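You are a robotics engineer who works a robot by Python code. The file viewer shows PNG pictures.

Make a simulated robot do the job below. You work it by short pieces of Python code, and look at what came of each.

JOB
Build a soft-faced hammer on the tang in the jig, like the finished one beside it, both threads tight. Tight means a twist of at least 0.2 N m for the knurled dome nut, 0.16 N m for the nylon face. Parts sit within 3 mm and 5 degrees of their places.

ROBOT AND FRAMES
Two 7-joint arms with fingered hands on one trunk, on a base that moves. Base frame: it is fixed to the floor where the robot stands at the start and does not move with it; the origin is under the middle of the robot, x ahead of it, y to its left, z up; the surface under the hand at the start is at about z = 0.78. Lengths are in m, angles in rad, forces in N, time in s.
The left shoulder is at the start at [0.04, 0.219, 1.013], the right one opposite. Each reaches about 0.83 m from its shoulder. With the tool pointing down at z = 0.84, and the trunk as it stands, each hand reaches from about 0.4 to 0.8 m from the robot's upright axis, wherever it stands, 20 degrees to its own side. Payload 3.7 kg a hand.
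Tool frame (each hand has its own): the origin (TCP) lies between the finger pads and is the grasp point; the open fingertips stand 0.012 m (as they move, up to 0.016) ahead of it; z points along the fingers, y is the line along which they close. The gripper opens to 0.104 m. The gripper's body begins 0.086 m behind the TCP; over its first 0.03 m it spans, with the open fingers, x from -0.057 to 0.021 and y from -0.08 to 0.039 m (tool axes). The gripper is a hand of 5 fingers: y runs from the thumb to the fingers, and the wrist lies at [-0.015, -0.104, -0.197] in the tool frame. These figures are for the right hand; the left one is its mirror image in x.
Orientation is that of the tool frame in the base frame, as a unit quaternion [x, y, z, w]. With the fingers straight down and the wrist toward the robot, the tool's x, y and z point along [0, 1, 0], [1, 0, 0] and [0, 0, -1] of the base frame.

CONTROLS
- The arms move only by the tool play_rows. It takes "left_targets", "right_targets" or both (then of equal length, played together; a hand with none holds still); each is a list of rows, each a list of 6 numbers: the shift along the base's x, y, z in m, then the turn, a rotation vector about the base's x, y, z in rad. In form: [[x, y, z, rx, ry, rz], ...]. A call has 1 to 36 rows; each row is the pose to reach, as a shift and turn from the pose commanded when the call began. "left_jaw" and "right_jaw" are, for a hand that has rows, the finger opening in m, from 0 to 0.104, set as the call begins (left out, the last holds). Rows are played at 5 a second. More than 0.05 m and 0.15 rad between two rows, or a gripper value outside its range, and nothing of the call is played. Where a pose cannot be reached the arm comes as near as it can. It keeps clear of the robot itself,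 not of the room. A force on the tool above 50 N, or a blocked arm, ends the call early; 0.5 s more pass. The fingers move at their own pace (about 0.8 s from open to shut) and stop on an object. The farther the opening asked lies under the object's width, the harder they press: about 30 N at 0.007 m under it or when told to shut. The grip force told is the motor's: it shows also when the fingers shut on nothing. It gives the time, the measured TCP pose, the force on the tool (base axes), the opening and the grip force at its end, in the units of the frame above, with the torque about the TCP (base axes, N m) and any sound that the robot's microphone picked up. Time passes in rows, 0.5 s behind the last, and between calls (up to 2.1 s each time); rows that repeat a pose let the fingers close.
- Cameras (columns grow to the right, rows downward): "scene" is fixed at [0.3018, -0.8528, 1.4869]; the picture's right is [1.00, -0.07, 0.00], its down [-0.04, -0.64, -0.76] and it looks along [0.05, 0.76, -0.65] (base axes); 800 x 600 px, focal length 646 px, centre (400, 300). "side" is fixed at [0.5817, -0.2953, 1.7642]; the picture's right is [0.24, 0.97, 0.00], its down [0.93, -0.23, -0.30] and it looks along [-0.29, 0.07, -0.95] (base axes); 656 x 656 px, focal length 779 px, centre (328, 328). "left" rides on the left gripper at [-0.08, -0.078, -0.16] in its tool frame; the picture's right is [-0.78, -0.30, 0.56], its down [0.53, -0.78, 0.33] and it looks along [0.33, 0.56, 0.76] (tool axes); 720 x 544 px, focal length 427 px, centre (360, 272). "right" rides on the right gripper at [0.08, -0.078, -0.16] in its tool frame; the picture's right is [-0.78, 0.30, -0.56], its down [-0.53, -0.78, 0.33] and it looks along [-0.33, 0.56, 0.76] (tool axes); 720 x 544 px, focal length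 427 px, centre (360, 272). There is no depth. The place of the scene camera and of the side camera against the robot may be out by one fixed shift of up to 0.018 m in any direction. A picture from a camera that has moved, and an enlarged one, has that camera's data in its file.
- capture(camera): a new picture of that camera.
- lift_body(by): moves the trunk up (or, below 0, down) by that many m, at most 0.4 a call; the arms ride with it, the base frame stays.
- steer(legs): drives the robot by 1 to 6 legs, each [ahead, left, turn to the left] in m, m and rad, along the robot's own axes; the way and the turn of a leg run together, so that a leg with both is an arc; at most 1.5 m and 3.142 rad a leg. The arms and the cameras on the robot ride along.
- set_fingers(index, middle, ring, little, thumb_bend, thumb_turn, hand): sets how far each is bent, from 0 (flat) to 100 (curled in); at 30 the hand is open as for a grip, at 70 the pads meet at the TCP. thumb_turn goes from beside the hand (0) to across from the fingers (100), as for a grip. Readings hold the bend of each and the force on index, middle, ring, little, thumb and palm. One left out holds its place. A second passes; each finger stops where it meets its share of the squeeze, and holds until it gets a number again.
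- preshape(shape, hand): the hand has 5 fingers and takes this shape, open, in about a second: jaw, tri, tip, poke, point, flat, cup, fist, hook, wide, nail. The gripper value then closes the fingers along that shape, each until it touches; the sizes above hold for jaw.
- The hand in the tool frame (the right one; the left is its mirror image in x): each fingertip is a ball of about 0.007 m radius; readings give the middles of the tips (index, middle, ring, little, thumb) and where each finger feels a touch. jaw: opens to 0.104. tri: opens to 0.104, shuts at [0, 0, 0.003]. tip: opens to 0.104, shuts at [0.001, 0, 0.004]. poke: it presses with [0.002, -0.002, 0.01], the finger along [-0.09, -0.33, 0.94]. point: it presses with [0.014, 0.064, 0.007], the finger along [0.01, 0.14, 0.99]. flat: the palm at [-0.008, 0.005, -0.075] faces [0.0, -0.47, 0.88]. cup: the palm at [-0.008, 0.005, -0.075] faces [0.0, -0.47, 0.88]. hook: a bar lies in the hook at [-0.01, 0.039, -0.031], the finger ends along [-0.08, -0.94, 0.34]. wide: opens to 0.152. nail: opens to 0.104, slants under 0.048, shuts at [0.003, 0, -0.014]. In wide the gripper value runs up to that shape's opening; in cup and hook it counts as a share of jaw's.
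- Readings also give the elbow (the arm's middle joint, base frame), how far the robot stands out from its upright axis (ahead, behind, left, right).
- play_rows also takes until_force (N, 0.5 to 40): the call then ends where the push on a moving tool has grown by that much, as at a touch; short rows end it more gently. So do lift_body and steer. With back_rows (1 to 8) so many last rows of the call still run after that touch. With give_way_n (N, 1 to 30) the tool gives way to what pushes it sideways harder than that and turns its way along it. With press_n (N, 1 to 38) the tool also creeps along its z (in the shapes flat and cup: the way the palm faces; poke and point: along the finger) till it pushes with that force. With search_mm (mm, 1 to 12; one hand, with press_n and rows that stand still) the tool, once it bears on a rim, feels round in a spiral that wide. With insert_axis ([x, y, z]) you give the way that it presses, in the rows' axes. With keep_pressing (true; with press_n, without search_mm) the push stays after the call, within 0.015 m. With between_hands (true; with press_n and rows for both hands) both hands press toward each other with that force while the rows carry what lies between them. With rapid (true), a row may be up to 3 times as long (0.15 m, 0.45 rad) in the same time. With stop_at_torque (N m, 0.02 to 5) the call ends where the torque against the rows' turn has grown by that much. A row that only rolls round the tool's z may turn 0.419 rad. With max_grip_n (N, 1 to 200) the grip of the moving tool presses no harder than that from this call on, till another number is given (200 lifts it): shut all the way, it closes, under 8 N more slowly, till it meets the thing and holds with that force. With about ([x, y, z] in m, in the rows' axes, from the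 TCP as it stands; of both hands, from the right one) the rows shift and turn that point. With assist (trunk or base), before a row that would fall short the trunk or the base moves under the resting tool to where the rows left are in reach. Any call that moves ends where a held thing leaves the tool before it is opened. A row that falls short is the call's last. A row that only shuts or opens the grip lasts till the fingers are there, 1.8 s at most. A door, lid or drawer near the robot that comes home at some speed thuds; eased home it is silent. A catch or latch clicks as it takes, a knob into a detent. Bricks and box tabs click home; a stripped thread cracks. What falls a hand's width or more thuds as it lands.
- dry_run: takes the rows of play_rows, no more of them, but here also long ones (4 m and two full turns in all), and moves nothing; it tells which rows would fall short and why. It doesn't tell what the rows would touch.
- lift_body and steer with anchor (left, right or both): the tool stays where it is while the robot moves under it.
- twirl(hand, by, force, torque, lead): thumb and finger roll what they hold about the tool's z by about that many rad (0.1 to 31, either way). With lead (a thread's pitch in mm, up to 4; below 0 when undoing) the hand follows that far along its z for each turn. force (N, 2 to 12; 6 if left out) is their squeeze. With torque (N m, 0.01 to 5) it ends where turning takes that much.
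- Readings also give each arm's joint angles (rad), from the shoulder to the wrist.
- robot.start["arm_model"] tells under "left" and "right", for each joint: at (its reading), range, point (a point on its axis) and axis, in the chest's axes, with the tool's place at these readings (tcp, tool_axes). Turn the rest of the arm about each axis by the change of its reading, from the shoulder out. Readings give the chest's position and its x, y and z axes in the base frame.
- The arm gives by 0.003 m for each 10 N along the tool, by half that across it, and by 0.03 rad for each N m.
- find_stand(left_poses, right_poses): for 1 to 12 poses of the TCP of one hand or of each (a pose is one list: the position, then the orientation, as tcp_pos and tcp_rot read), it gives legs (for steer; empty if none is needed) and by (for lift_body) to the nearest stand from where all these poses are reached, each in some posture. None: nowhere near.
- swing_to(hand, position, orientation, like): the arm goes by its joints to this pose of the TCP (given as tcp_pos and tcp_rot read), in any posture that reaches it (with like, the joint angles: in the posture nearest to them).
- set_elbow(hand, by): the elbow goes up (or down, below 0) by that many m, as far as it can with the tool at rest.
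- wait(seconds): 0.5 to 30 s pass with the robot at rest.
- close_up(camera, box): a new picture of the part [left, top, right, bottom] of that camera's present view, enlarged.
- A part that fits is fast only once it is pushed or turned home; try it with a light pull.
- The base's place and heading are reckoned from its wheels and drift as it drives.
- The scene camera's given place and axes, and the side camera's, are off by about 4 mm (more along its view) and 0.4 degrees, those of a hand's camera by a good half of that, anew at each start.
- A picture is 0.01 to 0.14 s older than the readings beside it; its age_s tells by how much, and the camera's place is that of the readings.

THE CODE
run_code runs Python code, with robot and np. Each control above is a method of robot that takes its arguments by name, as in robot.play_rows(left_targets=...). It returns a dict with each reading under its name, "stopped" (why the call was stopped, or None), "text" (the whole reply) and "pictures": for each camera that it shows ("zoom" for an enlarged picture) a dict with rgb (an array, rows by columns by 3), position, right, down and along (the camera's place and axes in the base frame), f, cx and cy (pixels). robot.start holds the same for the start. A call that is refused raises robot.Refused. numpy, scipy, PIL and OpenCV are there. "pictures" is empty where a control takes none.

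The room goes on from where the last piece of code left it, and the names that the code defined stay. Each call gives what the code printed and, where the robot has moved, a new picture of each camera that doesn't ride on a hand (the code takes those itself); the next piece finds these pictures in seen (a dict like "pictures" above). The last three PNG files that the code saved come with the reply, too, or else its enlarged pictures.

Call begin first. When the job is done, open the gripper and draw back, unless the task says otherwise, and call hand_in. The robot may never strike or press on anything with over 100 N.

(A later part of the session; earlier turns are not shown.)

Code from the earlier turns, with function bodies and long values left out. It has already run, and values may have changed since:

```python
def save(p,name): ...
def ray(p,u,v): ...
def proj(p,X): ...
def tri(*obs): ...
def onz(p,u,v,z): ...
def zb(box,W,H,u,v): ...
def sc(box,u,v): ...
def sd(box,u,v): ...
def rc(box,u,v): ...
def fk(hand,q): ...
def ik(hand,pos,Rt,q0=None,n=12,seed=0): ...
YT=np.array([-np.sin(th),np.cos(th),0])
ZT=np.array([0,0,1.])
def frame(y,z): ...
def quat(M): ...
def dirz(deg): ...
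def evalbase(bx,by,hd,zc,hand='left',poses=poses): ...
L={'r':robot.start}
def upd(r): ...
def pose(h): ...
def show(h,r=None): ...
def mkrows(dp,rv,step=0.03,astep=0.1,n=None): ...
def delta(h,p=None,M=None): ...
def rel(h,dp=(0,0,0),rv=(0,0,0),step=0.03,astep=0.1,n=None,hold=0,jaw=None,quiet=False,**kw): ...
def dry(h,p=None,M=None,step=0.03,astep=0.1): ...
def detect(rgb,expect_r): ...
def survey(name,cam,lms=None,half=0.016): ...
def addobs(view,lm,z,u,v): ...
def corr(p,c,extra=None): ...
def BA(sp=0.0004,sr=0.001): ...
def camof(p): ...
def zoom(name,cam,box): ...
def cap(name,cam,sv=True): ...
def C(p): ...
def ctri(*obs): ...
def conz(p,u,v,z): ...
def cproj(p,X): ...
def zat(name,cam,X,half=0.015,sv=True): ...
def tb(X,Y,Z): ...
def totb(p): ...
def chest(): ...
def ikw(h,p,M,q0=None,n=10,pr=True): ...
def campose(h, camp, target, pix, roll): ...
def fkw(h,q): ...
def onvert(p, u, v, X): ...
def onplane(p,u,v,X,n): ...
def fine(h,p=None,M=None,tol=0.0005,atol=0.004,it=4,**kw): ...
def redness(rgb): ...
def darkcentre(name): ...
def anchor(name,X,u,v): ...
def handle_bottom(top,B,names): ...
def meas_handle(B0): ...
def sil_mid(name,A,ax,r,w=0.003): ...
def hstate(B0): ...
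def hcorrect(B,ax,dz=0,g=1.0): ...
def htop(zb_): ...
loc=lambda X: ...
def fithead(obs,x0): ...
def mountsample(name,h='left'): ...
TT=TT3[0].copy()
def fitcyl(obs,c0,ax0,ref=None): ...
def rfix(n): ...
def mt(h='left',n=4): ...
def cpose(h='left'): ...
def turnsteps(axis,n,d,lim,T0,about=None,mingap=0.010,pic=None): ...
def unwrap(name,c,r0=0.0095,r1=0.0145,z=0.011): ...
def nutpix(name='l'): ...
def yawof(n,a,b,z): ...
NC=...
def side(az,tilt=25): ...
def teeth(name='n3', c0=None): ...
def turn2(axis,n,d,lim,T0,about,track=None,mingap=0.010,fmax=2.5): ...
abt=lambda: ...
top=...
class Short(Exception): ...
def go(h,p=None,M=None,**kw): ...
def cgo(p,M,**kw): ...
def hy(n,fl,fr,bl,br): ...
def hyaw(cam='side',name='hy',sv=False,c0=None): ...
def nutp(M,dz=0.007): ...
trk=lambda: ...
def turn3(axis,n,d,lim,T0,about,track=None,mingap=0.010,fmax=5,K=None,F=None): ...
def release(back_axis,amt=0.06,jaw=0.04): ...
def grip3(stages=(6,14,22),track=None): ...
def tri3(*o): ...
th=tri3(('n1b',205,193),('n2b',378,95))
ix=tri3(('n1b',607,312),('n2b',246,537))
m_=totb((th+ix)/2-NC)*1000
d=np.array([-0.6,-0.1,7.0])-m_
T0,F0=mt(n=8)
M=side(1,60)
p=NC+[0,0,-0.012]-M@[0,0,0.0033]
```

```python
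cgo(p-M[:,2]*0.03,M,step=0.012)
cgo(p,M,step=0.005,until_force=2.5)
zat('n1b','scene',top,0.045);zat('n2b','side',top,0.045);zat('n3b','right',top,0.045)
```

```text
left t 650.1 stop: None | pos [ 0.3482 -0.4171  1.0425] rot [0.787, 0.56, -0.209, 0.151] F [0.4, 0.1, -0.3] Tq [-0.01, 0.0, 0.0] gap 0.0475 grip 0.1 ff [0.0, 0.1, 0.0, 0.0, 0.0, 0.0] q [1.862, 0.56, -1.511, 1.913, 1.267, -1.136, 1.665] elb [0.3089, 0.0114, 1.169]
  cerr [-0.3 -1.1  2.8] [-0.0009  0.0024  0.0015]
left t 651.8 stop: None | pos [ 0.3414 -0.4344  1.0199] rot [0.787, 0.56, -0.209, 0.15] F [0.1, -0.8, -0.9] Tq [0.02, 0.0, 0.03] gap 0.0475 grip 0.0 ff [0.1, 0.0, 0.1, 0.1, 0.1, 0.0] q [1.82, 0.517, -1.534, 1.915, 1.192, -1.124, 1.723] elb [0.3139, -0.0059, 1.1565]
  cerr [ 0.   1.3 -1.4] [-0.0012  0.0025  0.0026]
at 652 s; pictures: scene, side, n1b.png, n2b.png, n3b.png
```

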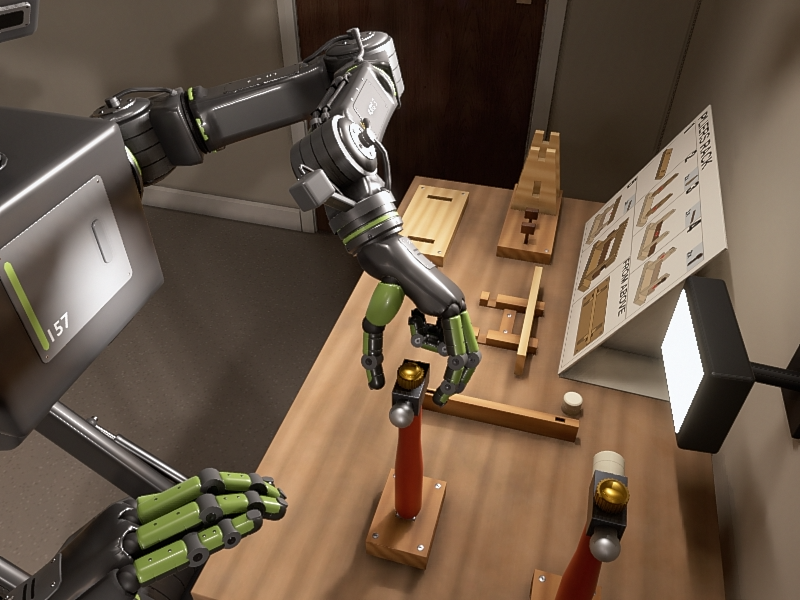

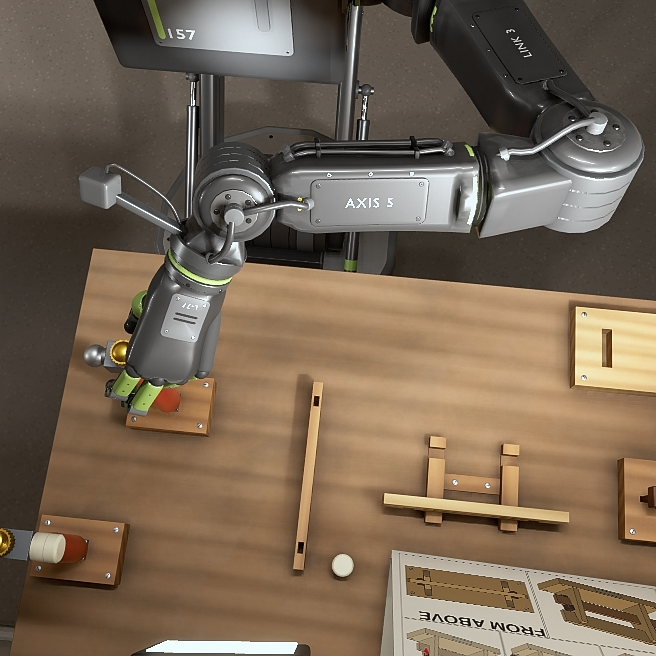

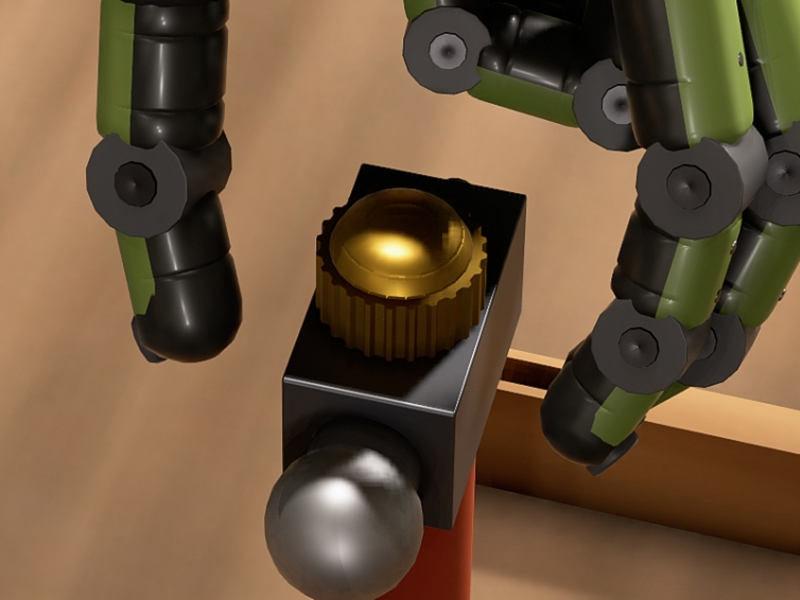

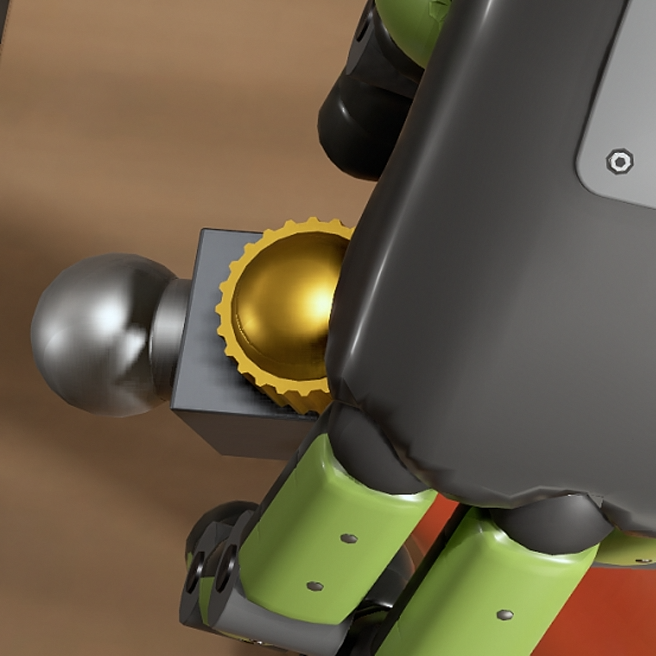

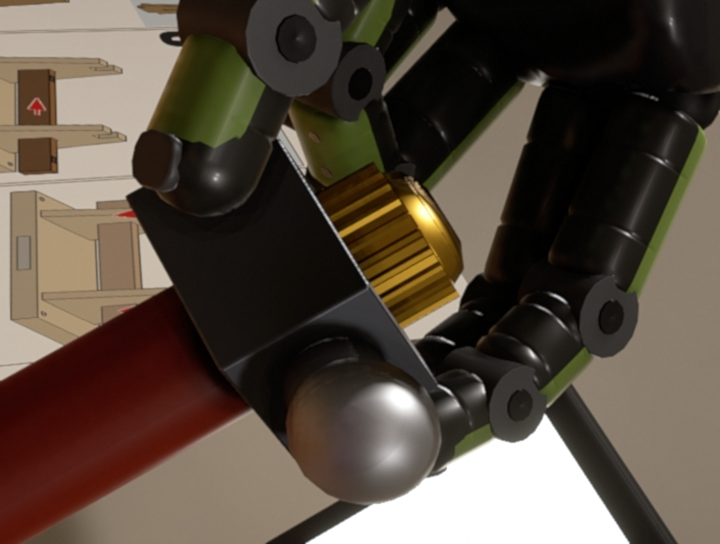

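```python
th=tri3(('n1b',192,312),('n2b',370,128));ix=tri3(('n1b',588,420),('n2b',238,553))
print(np.round(totb(th-NC)*1000,1),np.round(totb(ix-NC)*1000,1))
dx=-(totb(th-NC)[0]+totb(ix-NC)[0])/2;dz=-0.013-(th-NC)[2];print(dx,dz);assert abs(dx)<0.003 and abs(dz)<0.005
rel('left',tb(dx,0.001,dz),n=2,hold=1,until_force=2)
T0,F0=mt(n=6)
hs=lambda:hyaw('scene')[0]
ok=grip3((6,12,16),hs)
zat('n1b','scene',top,0.045);zat('n3b','right',top,0.045);zat('base','scene',np.array([TT[0],TT[1],0.811])-YT*0.006,0.016)
```

```text
[-31.4  -2.6  -9.9] [31.1 -8.8 -7.4]
0.00014407952453556264 -0.00310726208087596
left t 652.6 stop: None | pos [ 0.3437 -0.4324  1.017 ] rot [0.787, 0.56, -0.209, 0.15] F [0.4, -0.1, 0.8] Tq [0.0, -0.01, 0.03] gap 0.0475 grip 0.0 ff [0.0, 0.0, 0.1, 0.1, 0.0, 0.0] q [1.815, 0.522, -1.536, 1.92, 1.185, -1.121, 1.726] elb [0.3151, -0.0036, 1.1532]
6 None [-0.    -0.007  0.013] [ 0.4 -0.2  0. ] 0.0216 [2.7, 2.9, 0.1, 0.0, 5.3, 0.0] [[-8.4, 16.9, 4.0], [0.4, -20.3, 4.0]] [-1.58, -0.36, -0.02]
12 None [-0.     0.008  0.013] [ 0.2  0.2 -0.2] 0.0209 [6.2, 5.8, 0.0, 0.0, 11.7, 0.1] [[-8.9, 16.4, 4.3], [-0.8, -19.8, 3.5]] [-1.66, -0.56, -0.02]
16 None [-0.     0.008  0.013] [0.4 0.3 0. ] 0.0198 [8.0, 7.2, 0.0, 0.1, 14.8, 0.0] [[-8.9, 16.4, 4.3], [-1.4, -18.5, 2.3]] [-1.52, -0.63, 0.24]
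at 667 s; pictures: scene, side, n1b.png, n3b.png, base.png
```

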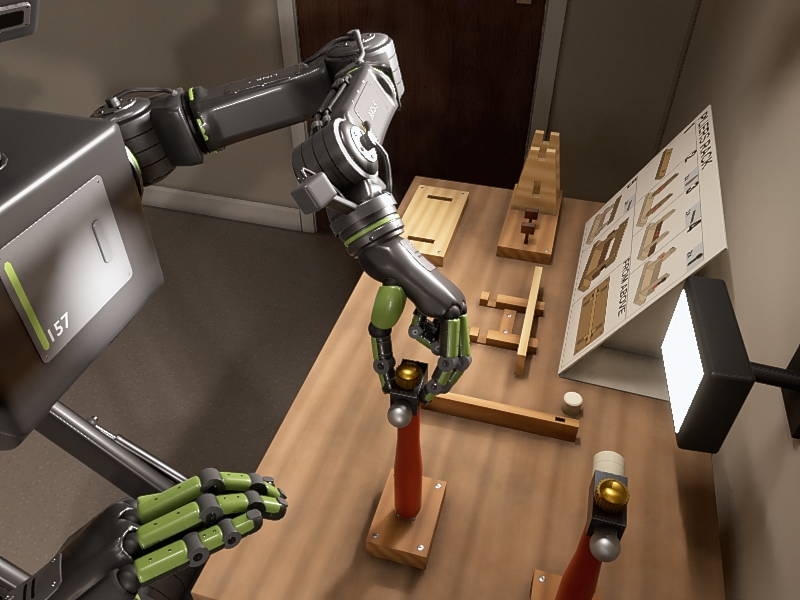

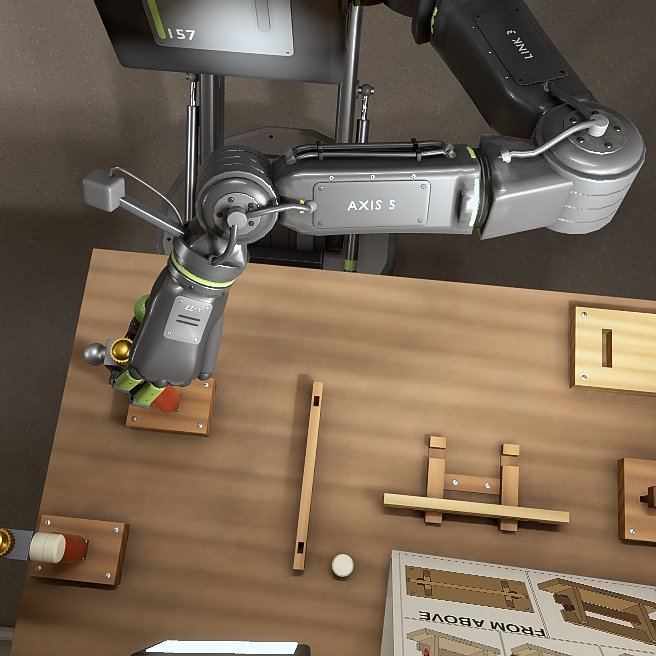

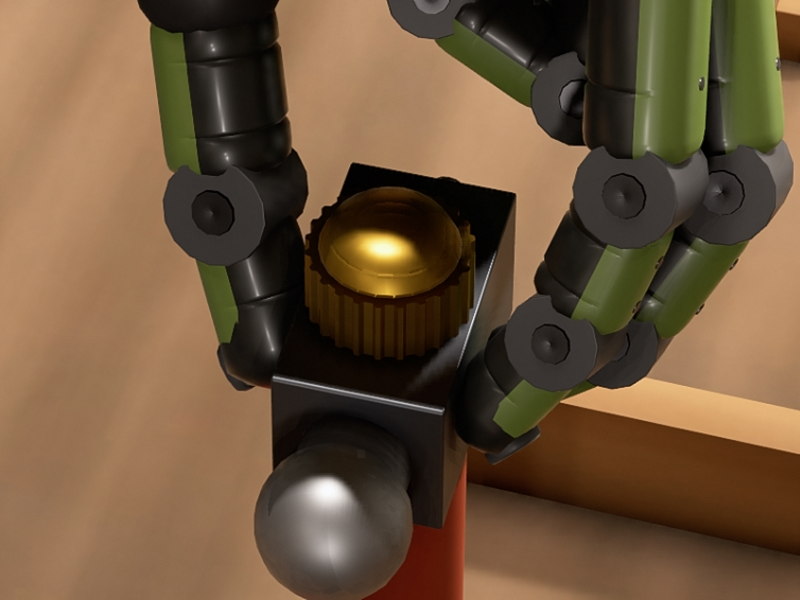

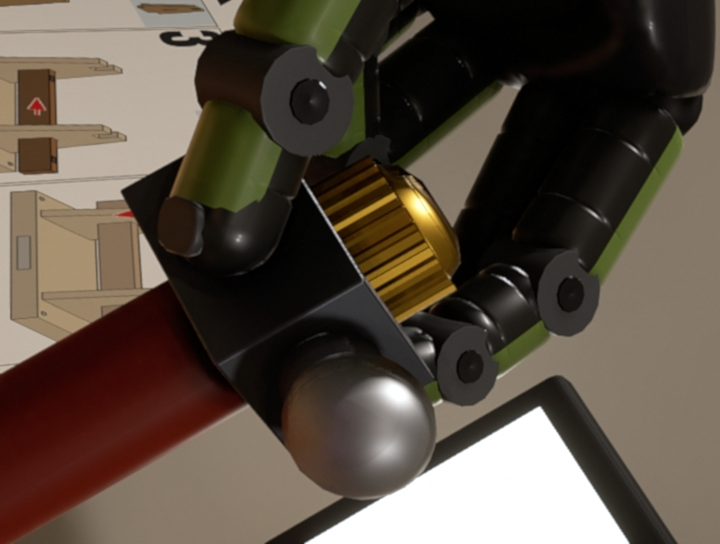

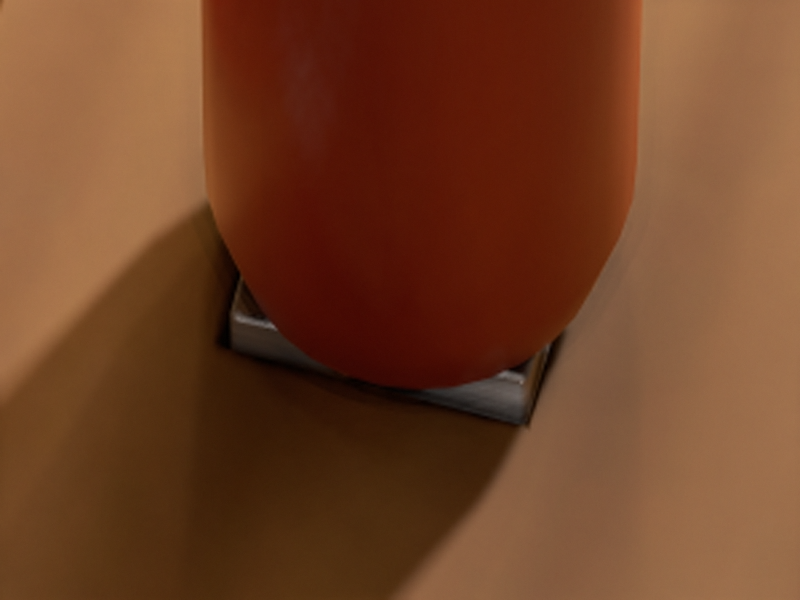

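```python
rel('left',tb(0.001,0,0),n=1,hold=1,quiet=True)
for i in range(9):
    t,_=turn3(ZT,1,0.025,0.25,T0,abt,hs)
    y=hs()[2]
    if y>4.9 or t>0.25 or np.linalg.norm(L['r']['left_mean force'])>4: break
zat('n1b','scene',top,0.045);zat('n3b','right',top,0.045);zat('base','scene',np.array([TT[0],TT[1],0.811])-YT*0.006,0.016)
```

```text
0 None twist 0.055 F [0.6 0.1 0.3] 15.7 0.0198 7.8 15.1 tips [[-8.9, 16.4, 4.3], [-1.4, -18.5, 2.3]] [-0.38, -0.31, 1.73]
0 None twist 0.077 F [ 0.  -0.3  0. ] 15.7 0.0198 7.3 15.4 tips [[-8.9, 16.4, 4.3], [-0.1, -19.3, 3.5]] [0.17, -0.11, 2.04]
0 None twist 0.090 F [0.4 0.4 0.4] 16.1 0.0195 7.3 15.6 tips [[-6.7, 16.2, 4.5], [-0.1, -19.3, 3.5]] [0.13, -0.65, 2.46]
0 None twist 0.127 F [-0.1  0.7  0.1] 16.3 0.0195 7.6 16.8 tips [[-9.2, 15.9, 4.3], [-0.1, -19.3, 3.5]] [0.36, -0.98, 2.66]
0 None twist 0.050 F [ 0.4  0.3 -0.1] 16.2 0.0188 7.5 15.1 tips [[-7.6, 16.4, 4.5], [-0.5, -20.5, 3.3]] [-0.03, -1.33, 8.09]
at 681 s; pictures: scene, side, n1b.png, n3b.png, base.png
```

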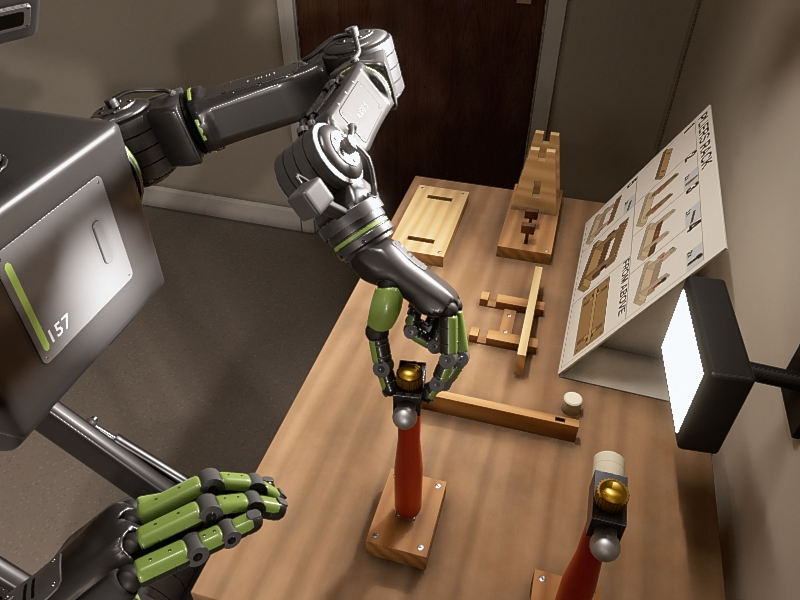

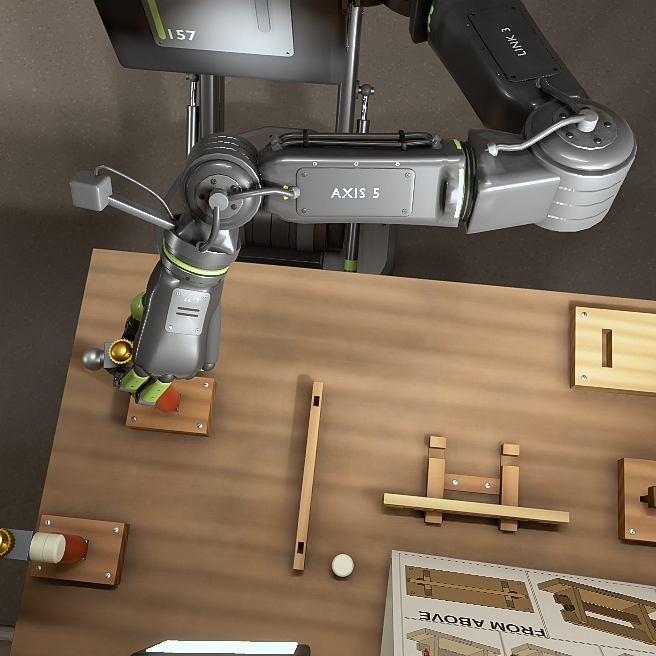

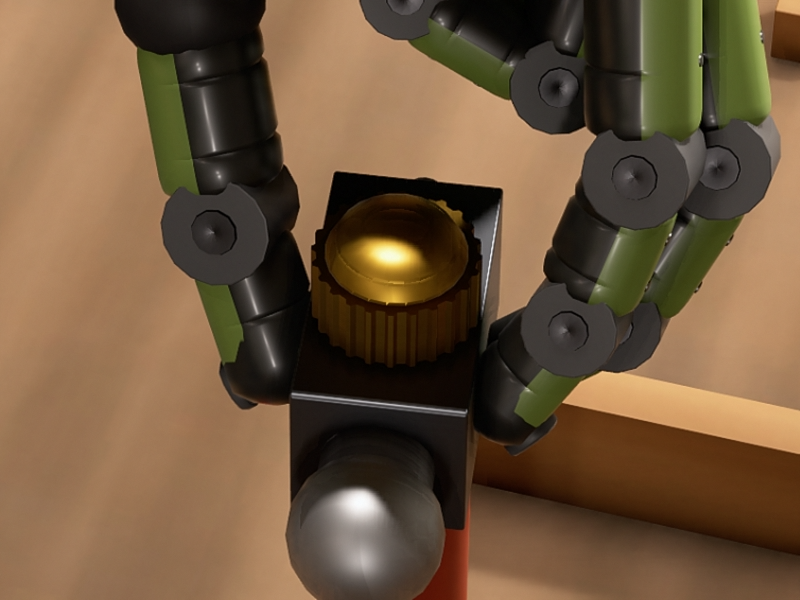

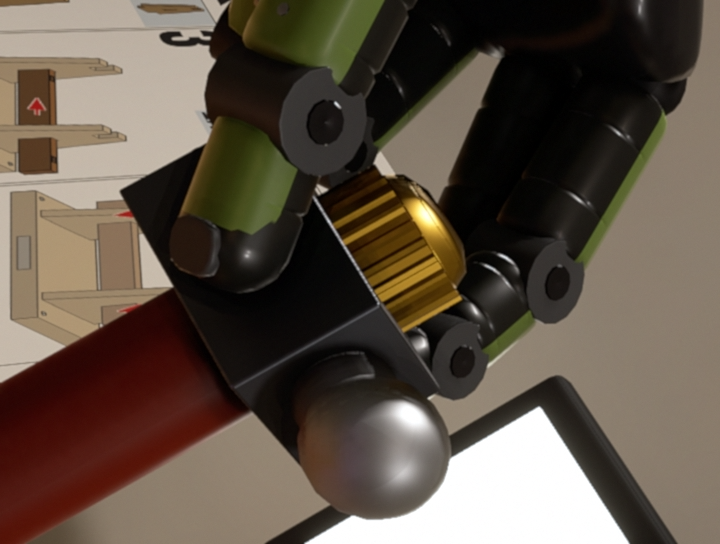

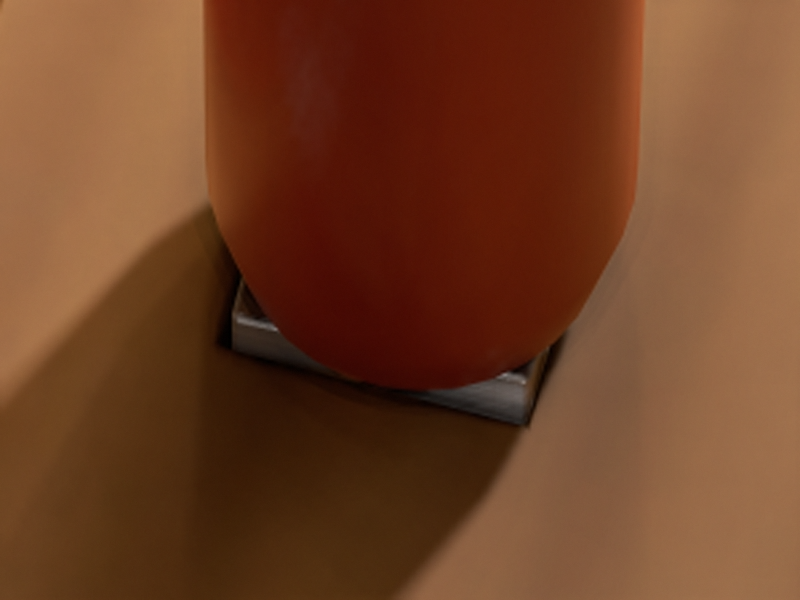

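```python
for i in range(14):
    y=hs()[2]
    if y<-0.3: break
    t,_=turn3(-ZT,1,0.03 if y>1.5 else 0.012,0.25,T0,abt,hs)
    if t>0.2 or np.linalg.norm(L['r']['left_mean force'])>4: break
zat('n1b','scene',top,0.045);zat('n3b','right',top,0.045);zat('base','scene',np.array([TT[0],TT[1],0.811])-YT*0.006,0.016)
```

```text
0 None twist 0.026 F [ 0.1  0.1 -0.2] 15.9 0.0184 7.2 15.1 tips [[-7.6, 16.4, 4.5], [-0.5, -20.5, 3.3]] [-0.56, -1.09, 6.37]
0 None twist 0.013 F [ 0.  -0.2 -0.1] 16.5 0.0184 7.2 14.9 tips [[-7.6, 16.4, 4.5], [-0.5, -20.5, 3.3]] [-0.4, -1.06, 4.45]
0 None twist 0.048 F [-0.   0.1 -0. ] 16.3 0.0184 7.1 14.8 tips [[-7.6, 16.4, 4.5], [-0.5, -20.5, 3.3]] [-0.42, -0.94, 1.92]
0 None twist 0.063 F [ 0.3  0.  -0. ] 16.5 0.0184 7.6 15.0 tips [[-7.6, 16.4, 4.5], [-0.5, -20.5, 3.3]] [-0.33, -0.3, 2.61]
0 None twist 0.077 F [ 0.5  0.2 -0. ] 16.0 0.0186 7.5 14.5 tips [[-10.1, 16.2, 3.8], [-1.0, -19.4, 2.7]] [-0.84, -0.45, 1.58]
0 None twist 0.030 F [ 0.2 -0.3 -0.3] 15.9 0.0186 6.7 14.7 tips [[-8.3, 16.3, 4.8], [0.2, -18.9, 3.0]] [-0.07, -0.03, -1.08]
at 698 s; pictures: scene, side, n1b.png, n3b.png, base.png
```

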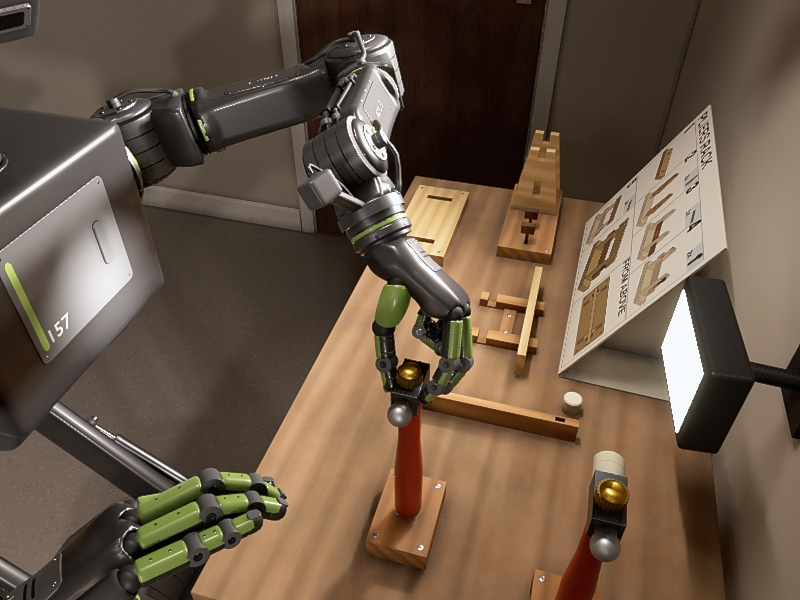

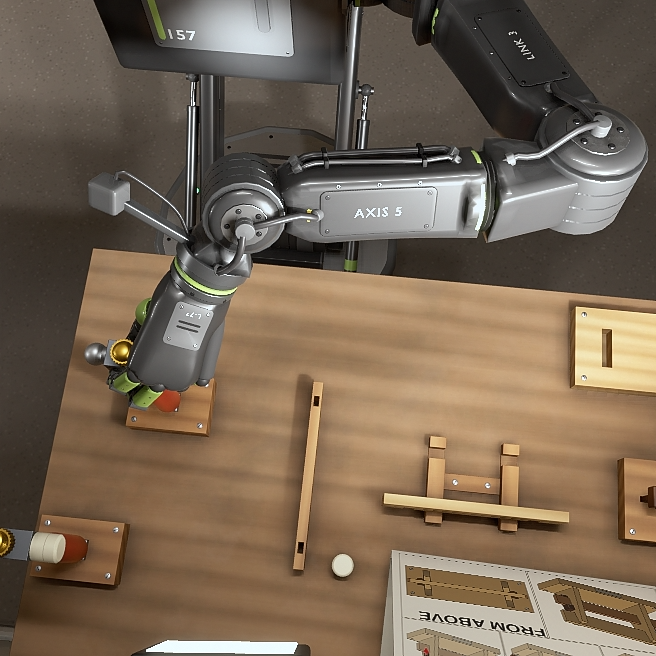

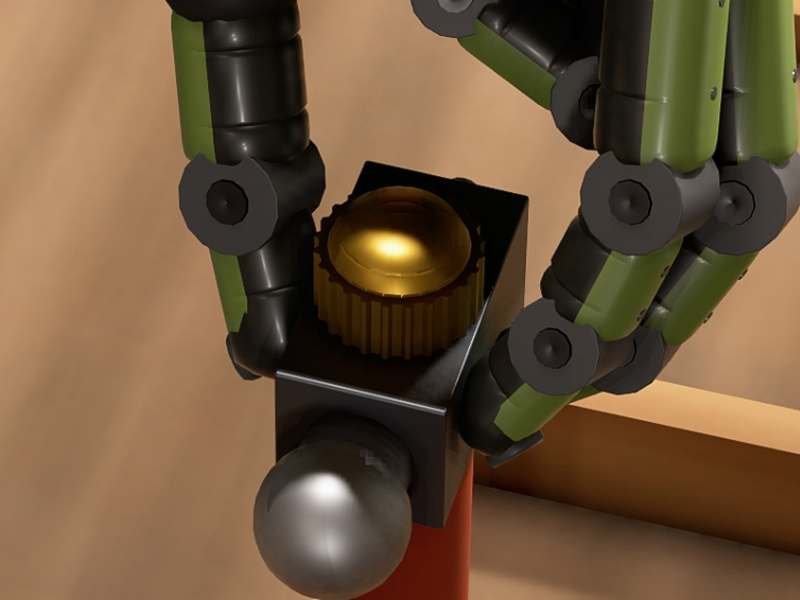

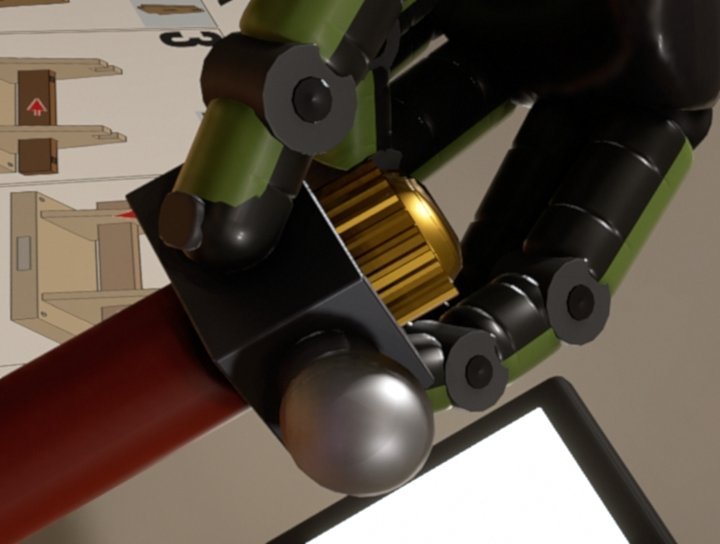

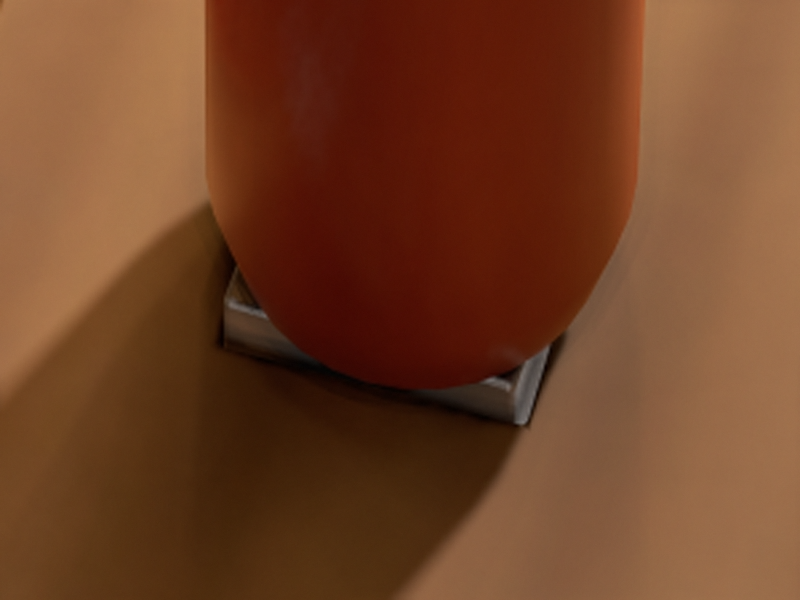

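```python
rel('left',hold=5,n=1,jaw=0.0,max_grip_n=6,quiet=True)
rel('left',hold=5,n=1,jaw=0.048)
print(hs())
rel('left',-pose('left')[1][:,2]*0.07,step=0.012)
upd(robot.preshape(shape='tip',hand='left'))
rel('left',hold=3,n=1,jaw=0.04,quiet=True)
M=side(22)
go('left',nutp(M)-M[:,2]*0.04+[0,0,0.02],M)
print(teeth(),hyaw('side'),hyaw('scene'))
cgo(nutp(M)-M[:,2]*0.02+[0,0,0.004],M,step=0.01)
cgo(nutp(M)+[0,0,0.001],M,step=0.006,until_force=3)
zat('n1b','scene',top,0.04);zat('n2b','side',top,0.04)
```

```text
left t 702.5 stop: None | pos [ 0.345  -0.4331  1.0168] rot [0.8, 0.541, -0.216, 0.143] F [-0.1, 0.1, 0.5] Tq [-0.01, 0.02, -0.01] gap 0.0471 grip 0.0 ff [0.0, 0.1, 0.1, 0.0, 0.0, 0.0] q [1.808, 0.532, -1.531, 1.895, 1.23, -1.082, 1.639] elb [0.3111, 0.002, 1.1513]
[0.25, -0.14, -0.97]
left t 704.1 stop: None | pos [ 0.3578 -0.4009  1.0762] rot [0.8, 0.541, -0.216, 0.143] F [-0.5, 0.7, 0.0] Tq [0.02, 0.0, -0.01] gap 0.0471 grip 0.0 ff [0.0, 0.1, 0.0, 0.0, 0.0, 0.1] q [1.906, 0.609, -1.459, 1.85, 1.417, -1.143, 1.487] elb [0.3059, 0.0315, 1.1723]
left t 709.5 stop: None | pos [ 0.3405 -0.3952  1.0743] rot [0.587, 0.607, -0.37, 0.388] F [-0.4, 0.3, 0.1] Tq [-0.01, 0.0, 0.01] gap 0.041 grip 0.1 ff [0.1, 0.1, 0.0, 0.1, 0.0, 0.0] q [1.651, 0.754, -1.412, 2.297, 0.625, -1.14, 2.557] elb [0.3072, 0.0685, 1.1064]
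(np.float64(0.2), np.float64(0.0), 6.62, np.float64(0.296)) ([0.13, -0.03, -0.81], 15.5) ([0.16, -0.33, -0.76], 16.0)
left t 710.6 stop: None | pos [ 0.3421 -0.4138  1.0492] rot [0.587, 0.607, -0.373, 0.385] F [0.8, 0.1, 0.1] Tq [-0.03, 0.01, -0.03] gap 0.041 grip 0.0 ff [0.0, 0.0, 0.1, 0.0, 0.0, 0.0] q [1.583, 0.693, -1.438, 2.262, 0.531, -1.145, 2.581] elb [0.3137, 0.0481, 1.09]
  cerr [-0.8 -0.7 -0.5] [-0.0024 -0.0027  0.    ]
left t 712.0 stop: None | pos [ 0.3419 -0.4322  1.0374] rot [0.586, 0.606, -0.374, 0.387] F [0.1, -1.0, 0.3] Tq [0.0, 0.02, 0.0] gap 0.0411 grip 0.1 ff [0.1, 0.0, 0.0, 0.0, 0.0, 0.0] q [1.555, 0.63, -1.466, 2.224, 0.464, -1.152, 2.616] elb [0.3141, 0.0311, 1.0819]
  cerr [ 1.4  1.1 -1. ] [ 0.0056 -0.0003 -0.0002]
at 712 s; pictures: scene, side, n1b.png, n2b.png
```

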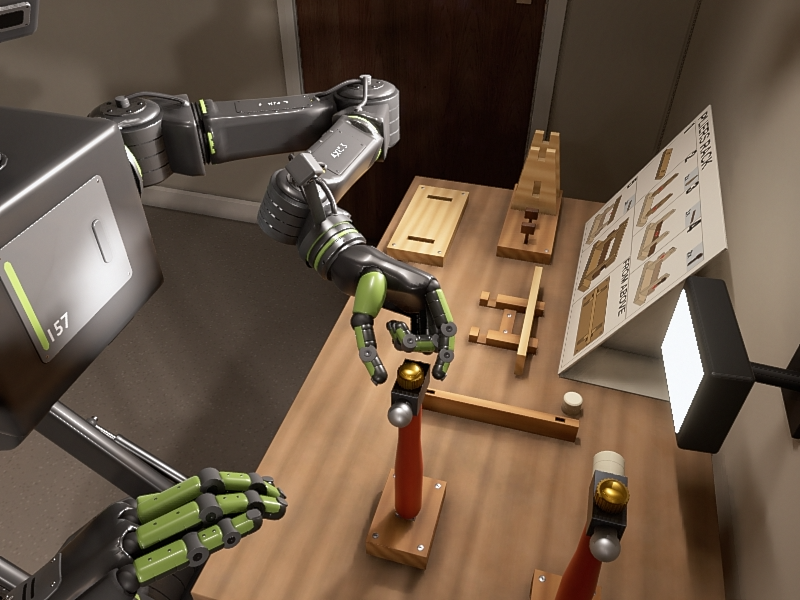

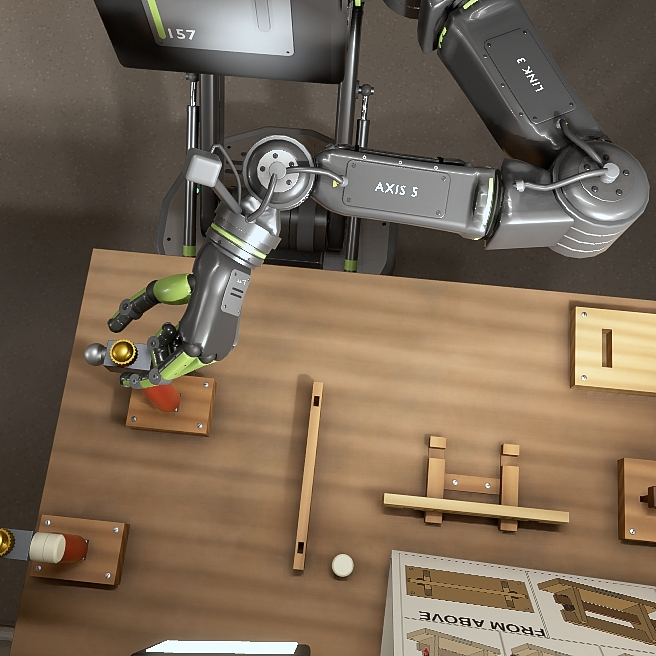

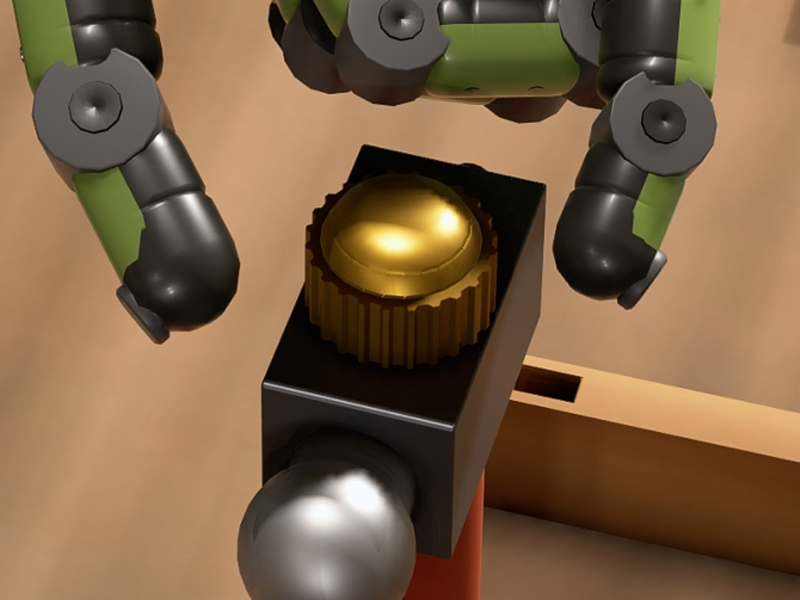

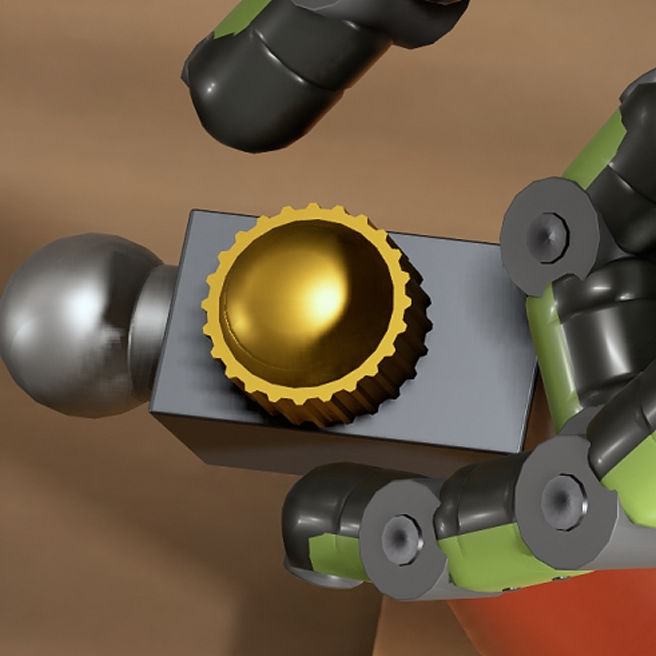

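```python
th=tri3(('n1b',180,272),('n2b',250,92));ix=tri3(('n1b',607,245),('n2b',338,520));m_=totb((th+ix)/2-NC)*1000
print(np.round(totb(th-NC)*1000,1),np.round(totb(ix-NC)*1000,1),np.round(m_,1))
d=np.array([-0.2,0.0,6.3])-m_;print(d);assert np.abs(d).max()<5
rel('left',tb(*d)/1000,n=3,hold=1,until_force=2)
T0,F0=mt(n=8);print(T0,F0)
if grip3((6,14),teeth): turn3(-ZT,9,0.06,0.16,T0,abt,trk)
zat('n1b','scene',top,0.04);zat('n2b','side',top,0.04)
```

```text
[-25.9 -12.2   9.4] [25.7  8.1  9.3] [-0.1 -2.   9.4]
[-0.1332  2.0325 -3.0553]
left t 712.9 stop: None | pos [ 0.343  -0.4309  1.0347] rot [0.585, 0.606, -0.375, 0.387] F [-0.1, 0.1, -0.3] Tq [-0.04, -0.01, 0.02] gap 0.0409 grip 0.1 ff [0.0, 0.0, 0.1, 0.0, 0.0, 0.0] q [1.545, 0.641, -1.468, 2.229, 0.454, -1.145, 2.615] elb [0.3148, 0.0331, 1.0773]
[ 0.0037 -0.0013  0.0213] [-0.015   0.005  -0.0263]
6 None [-0.009 -0.004 -0.026] [-0.   0.1  0.1] 0.0223 [5.1, 0.0, 0.0, 0.1, 5.1, 0.0] [[-1.1, 17.3, 3.6], [0.2, -18.2, 3.3]] (np.float64(0.0), np.float64(0.4), 6.85, np.float64(0.266))
14 None [-0.039  0.031 -0.021] [ 0.3 -0.1 -0.1] 0.0209 [11.8, 0.1, 0.0, 0.1, 11.8, 0.1] [[-1.2, 15.9, 4.2], [-0.3, -16.9, 2.2]] (np.float64(0.2), np.float64(0.2), 6.84, np.float64(0.24))
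0 None twist 0.013 F [ 0.4 -0.1 -0. ] 13.7 0.0207 11.8 11.6 tips [[-1.2, 15.9, 4.2], [-0.5, -17.3, 2.2]] ([-0.2, 0.2, 6.2], -1.22, -1.12, [0.487, -1.056, 2.564])
1 None twist 0.044 F [ 0.1 -0.3  0.2] 14.3 0.0206 12.1 11.9 tips [[-1.2, 15.9, 4.2], [-1.1, -18.0, 3.5]] ([0.2, 0.0, 4.22], -1.48, -1.56, [0.518, -0.955, 2.512])
2 None twist 0.060 F [ 0.3 -0.1  0.1] 14.2 0.0206 12.1 11.7 tips [[-1.2, 15.9, 4.2], [-1.1, -18.0, 3.5]] ([-0.2, 0.0, 1.53], -1.56, -1.69, [0.557, -0.862, 2.447])
3 None twist 0.058 F [ 0.3 -0.2 -0. ] 13.0 0.0203 12.2 11.9 tips [[-1.2, 15.9, 4.2], [-1.1, -18.0, 3.5]] ([-0.2, 0.0, 13.73], -1.68, -1.96, [0.618, -0.768, 2.377])
4 None twist 0.066 F [0.  0.3 0.1] 14.5 0.0202 12.0 12.1 tips [[-1.2, 15.9, 4.2], [-1.1, -18.0, 3.5]] ([0.2, -0.2, 10.72], -1.68, -2.11, [0.679, -0.654, 2.323])
5 None twist 0.075 F [0.4 0.2 0.1] 14.0 0.0202 12.5 12.0 tips [[-1.2, 15.9, 4.2], [0.5, -18.7, 3.1]] ([-0.4, -0.2, 7.56], -1.8, -2.04, [0.773, -0.559, 2.229])
6 None twist 0.090 F [0.2 0.  0.2] 14.3 0.0202 12.3 12.1 tips [[-1.2, 15.9, 4.2], [0.5, -18.7, 3.1]] ([-0.2, -0.2, 4.87], -1.91, -1.8, [0.883, -0.464, 2.124])
7 None twist 0.094 F [ 0.7  0.  -0.1] 13.6 0.0198 12.5 11.9 tips [[-1.2, 15.9, 4.2], [0.5, -18.7, 3.1]] ([-0.6, -0.2, 2.03], -1.96, -2.06, [1.031, -0.361, 1.99])
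8 None twist 0.114 F [ 0.6 -0.1 -0.1] 14.3 0.0198 12.6 12.0 tips [[-1.2, 15.9, 4.2], [0.5, -18.7, 3.1]] ([-0.6, 0.0, 14.61], -2.07, -2.25, [1.239, -0.234, 1.81])
at 750 s; pictures: scene, side, n1b.png, n2b.png
```

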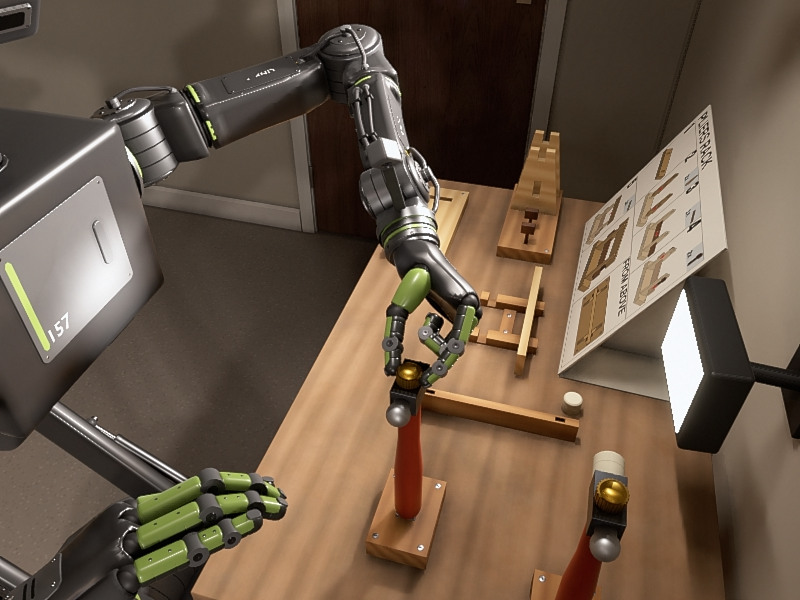

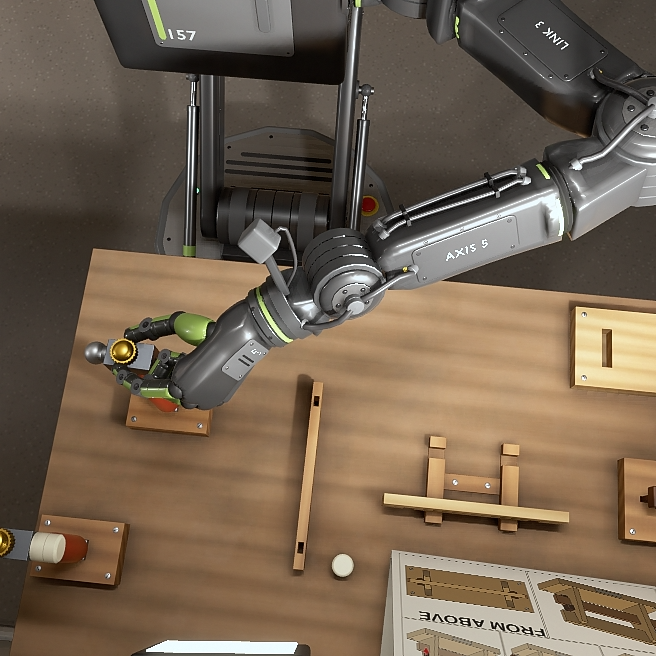

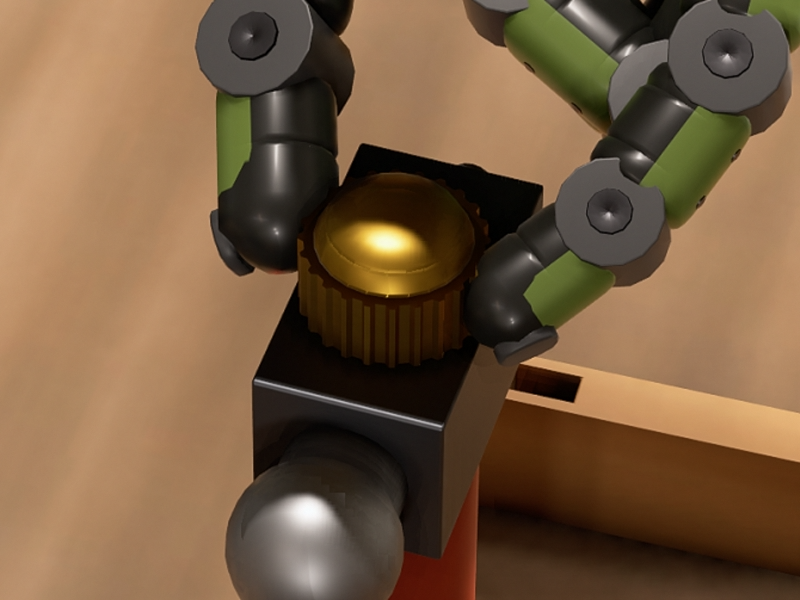

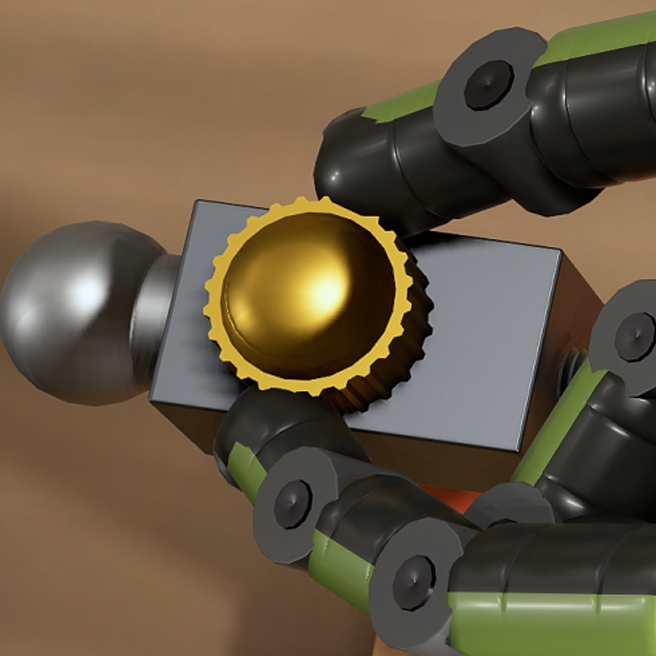

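```python
release(ZT,0.06)
print(teeth(),hyaw('side'),hyaw('scene'))
rel('left',[0,0,0.002],ZT*np.radians(28),astep=0.07,about=list(map(float,abt())))
zat('n1b','scene',top,0.04);zat('n2b','side',top,0.04)
```

```text
left t 754.2 stop: None | pos [ 0.3435 -0.4309  1.0353] rot [0.711, 0.452, -0.457, 0.285] F [0.3, -0.2, 0.0] Tq [0.01, 0.0, 0.0] gap 0.04 grip 0.1 ff [0.1, 0.0, 0.0, 0.0, 0.0, 0.0] q [1.74, 0.77, -1.705, 1.981, 1.049, -0.349, 1.974] elb [0.298, 0.0741, 1.1201]
(np.float64(0.2), np.float64(0.0), 0.33, np.float64(0.29)) ([0.19, 0.41, -1.66], 18.2) ([0.33, -0.18, -1.75], 21.1)
left t 756.1 stop: None | pos [ 0.341  -0.4297  1.0369] rot [0.582, 0.61, -0.372, 0.389] F [0.6, -0.1, 0.4] Tq [-0.03, 0.0, 0.01] gap 0.04 grip 0.1 ff [0.1, 0.0, 0.0, 0.0, 0.0, 0.1] q [1.541, 0.632, -1.452, 2.232, 0.461, -1.173, 2.611] elb [0.3127, 0.0312, 1.0785]
at 756 s; pictures: scene, side, n1b.png, n2b.png
```

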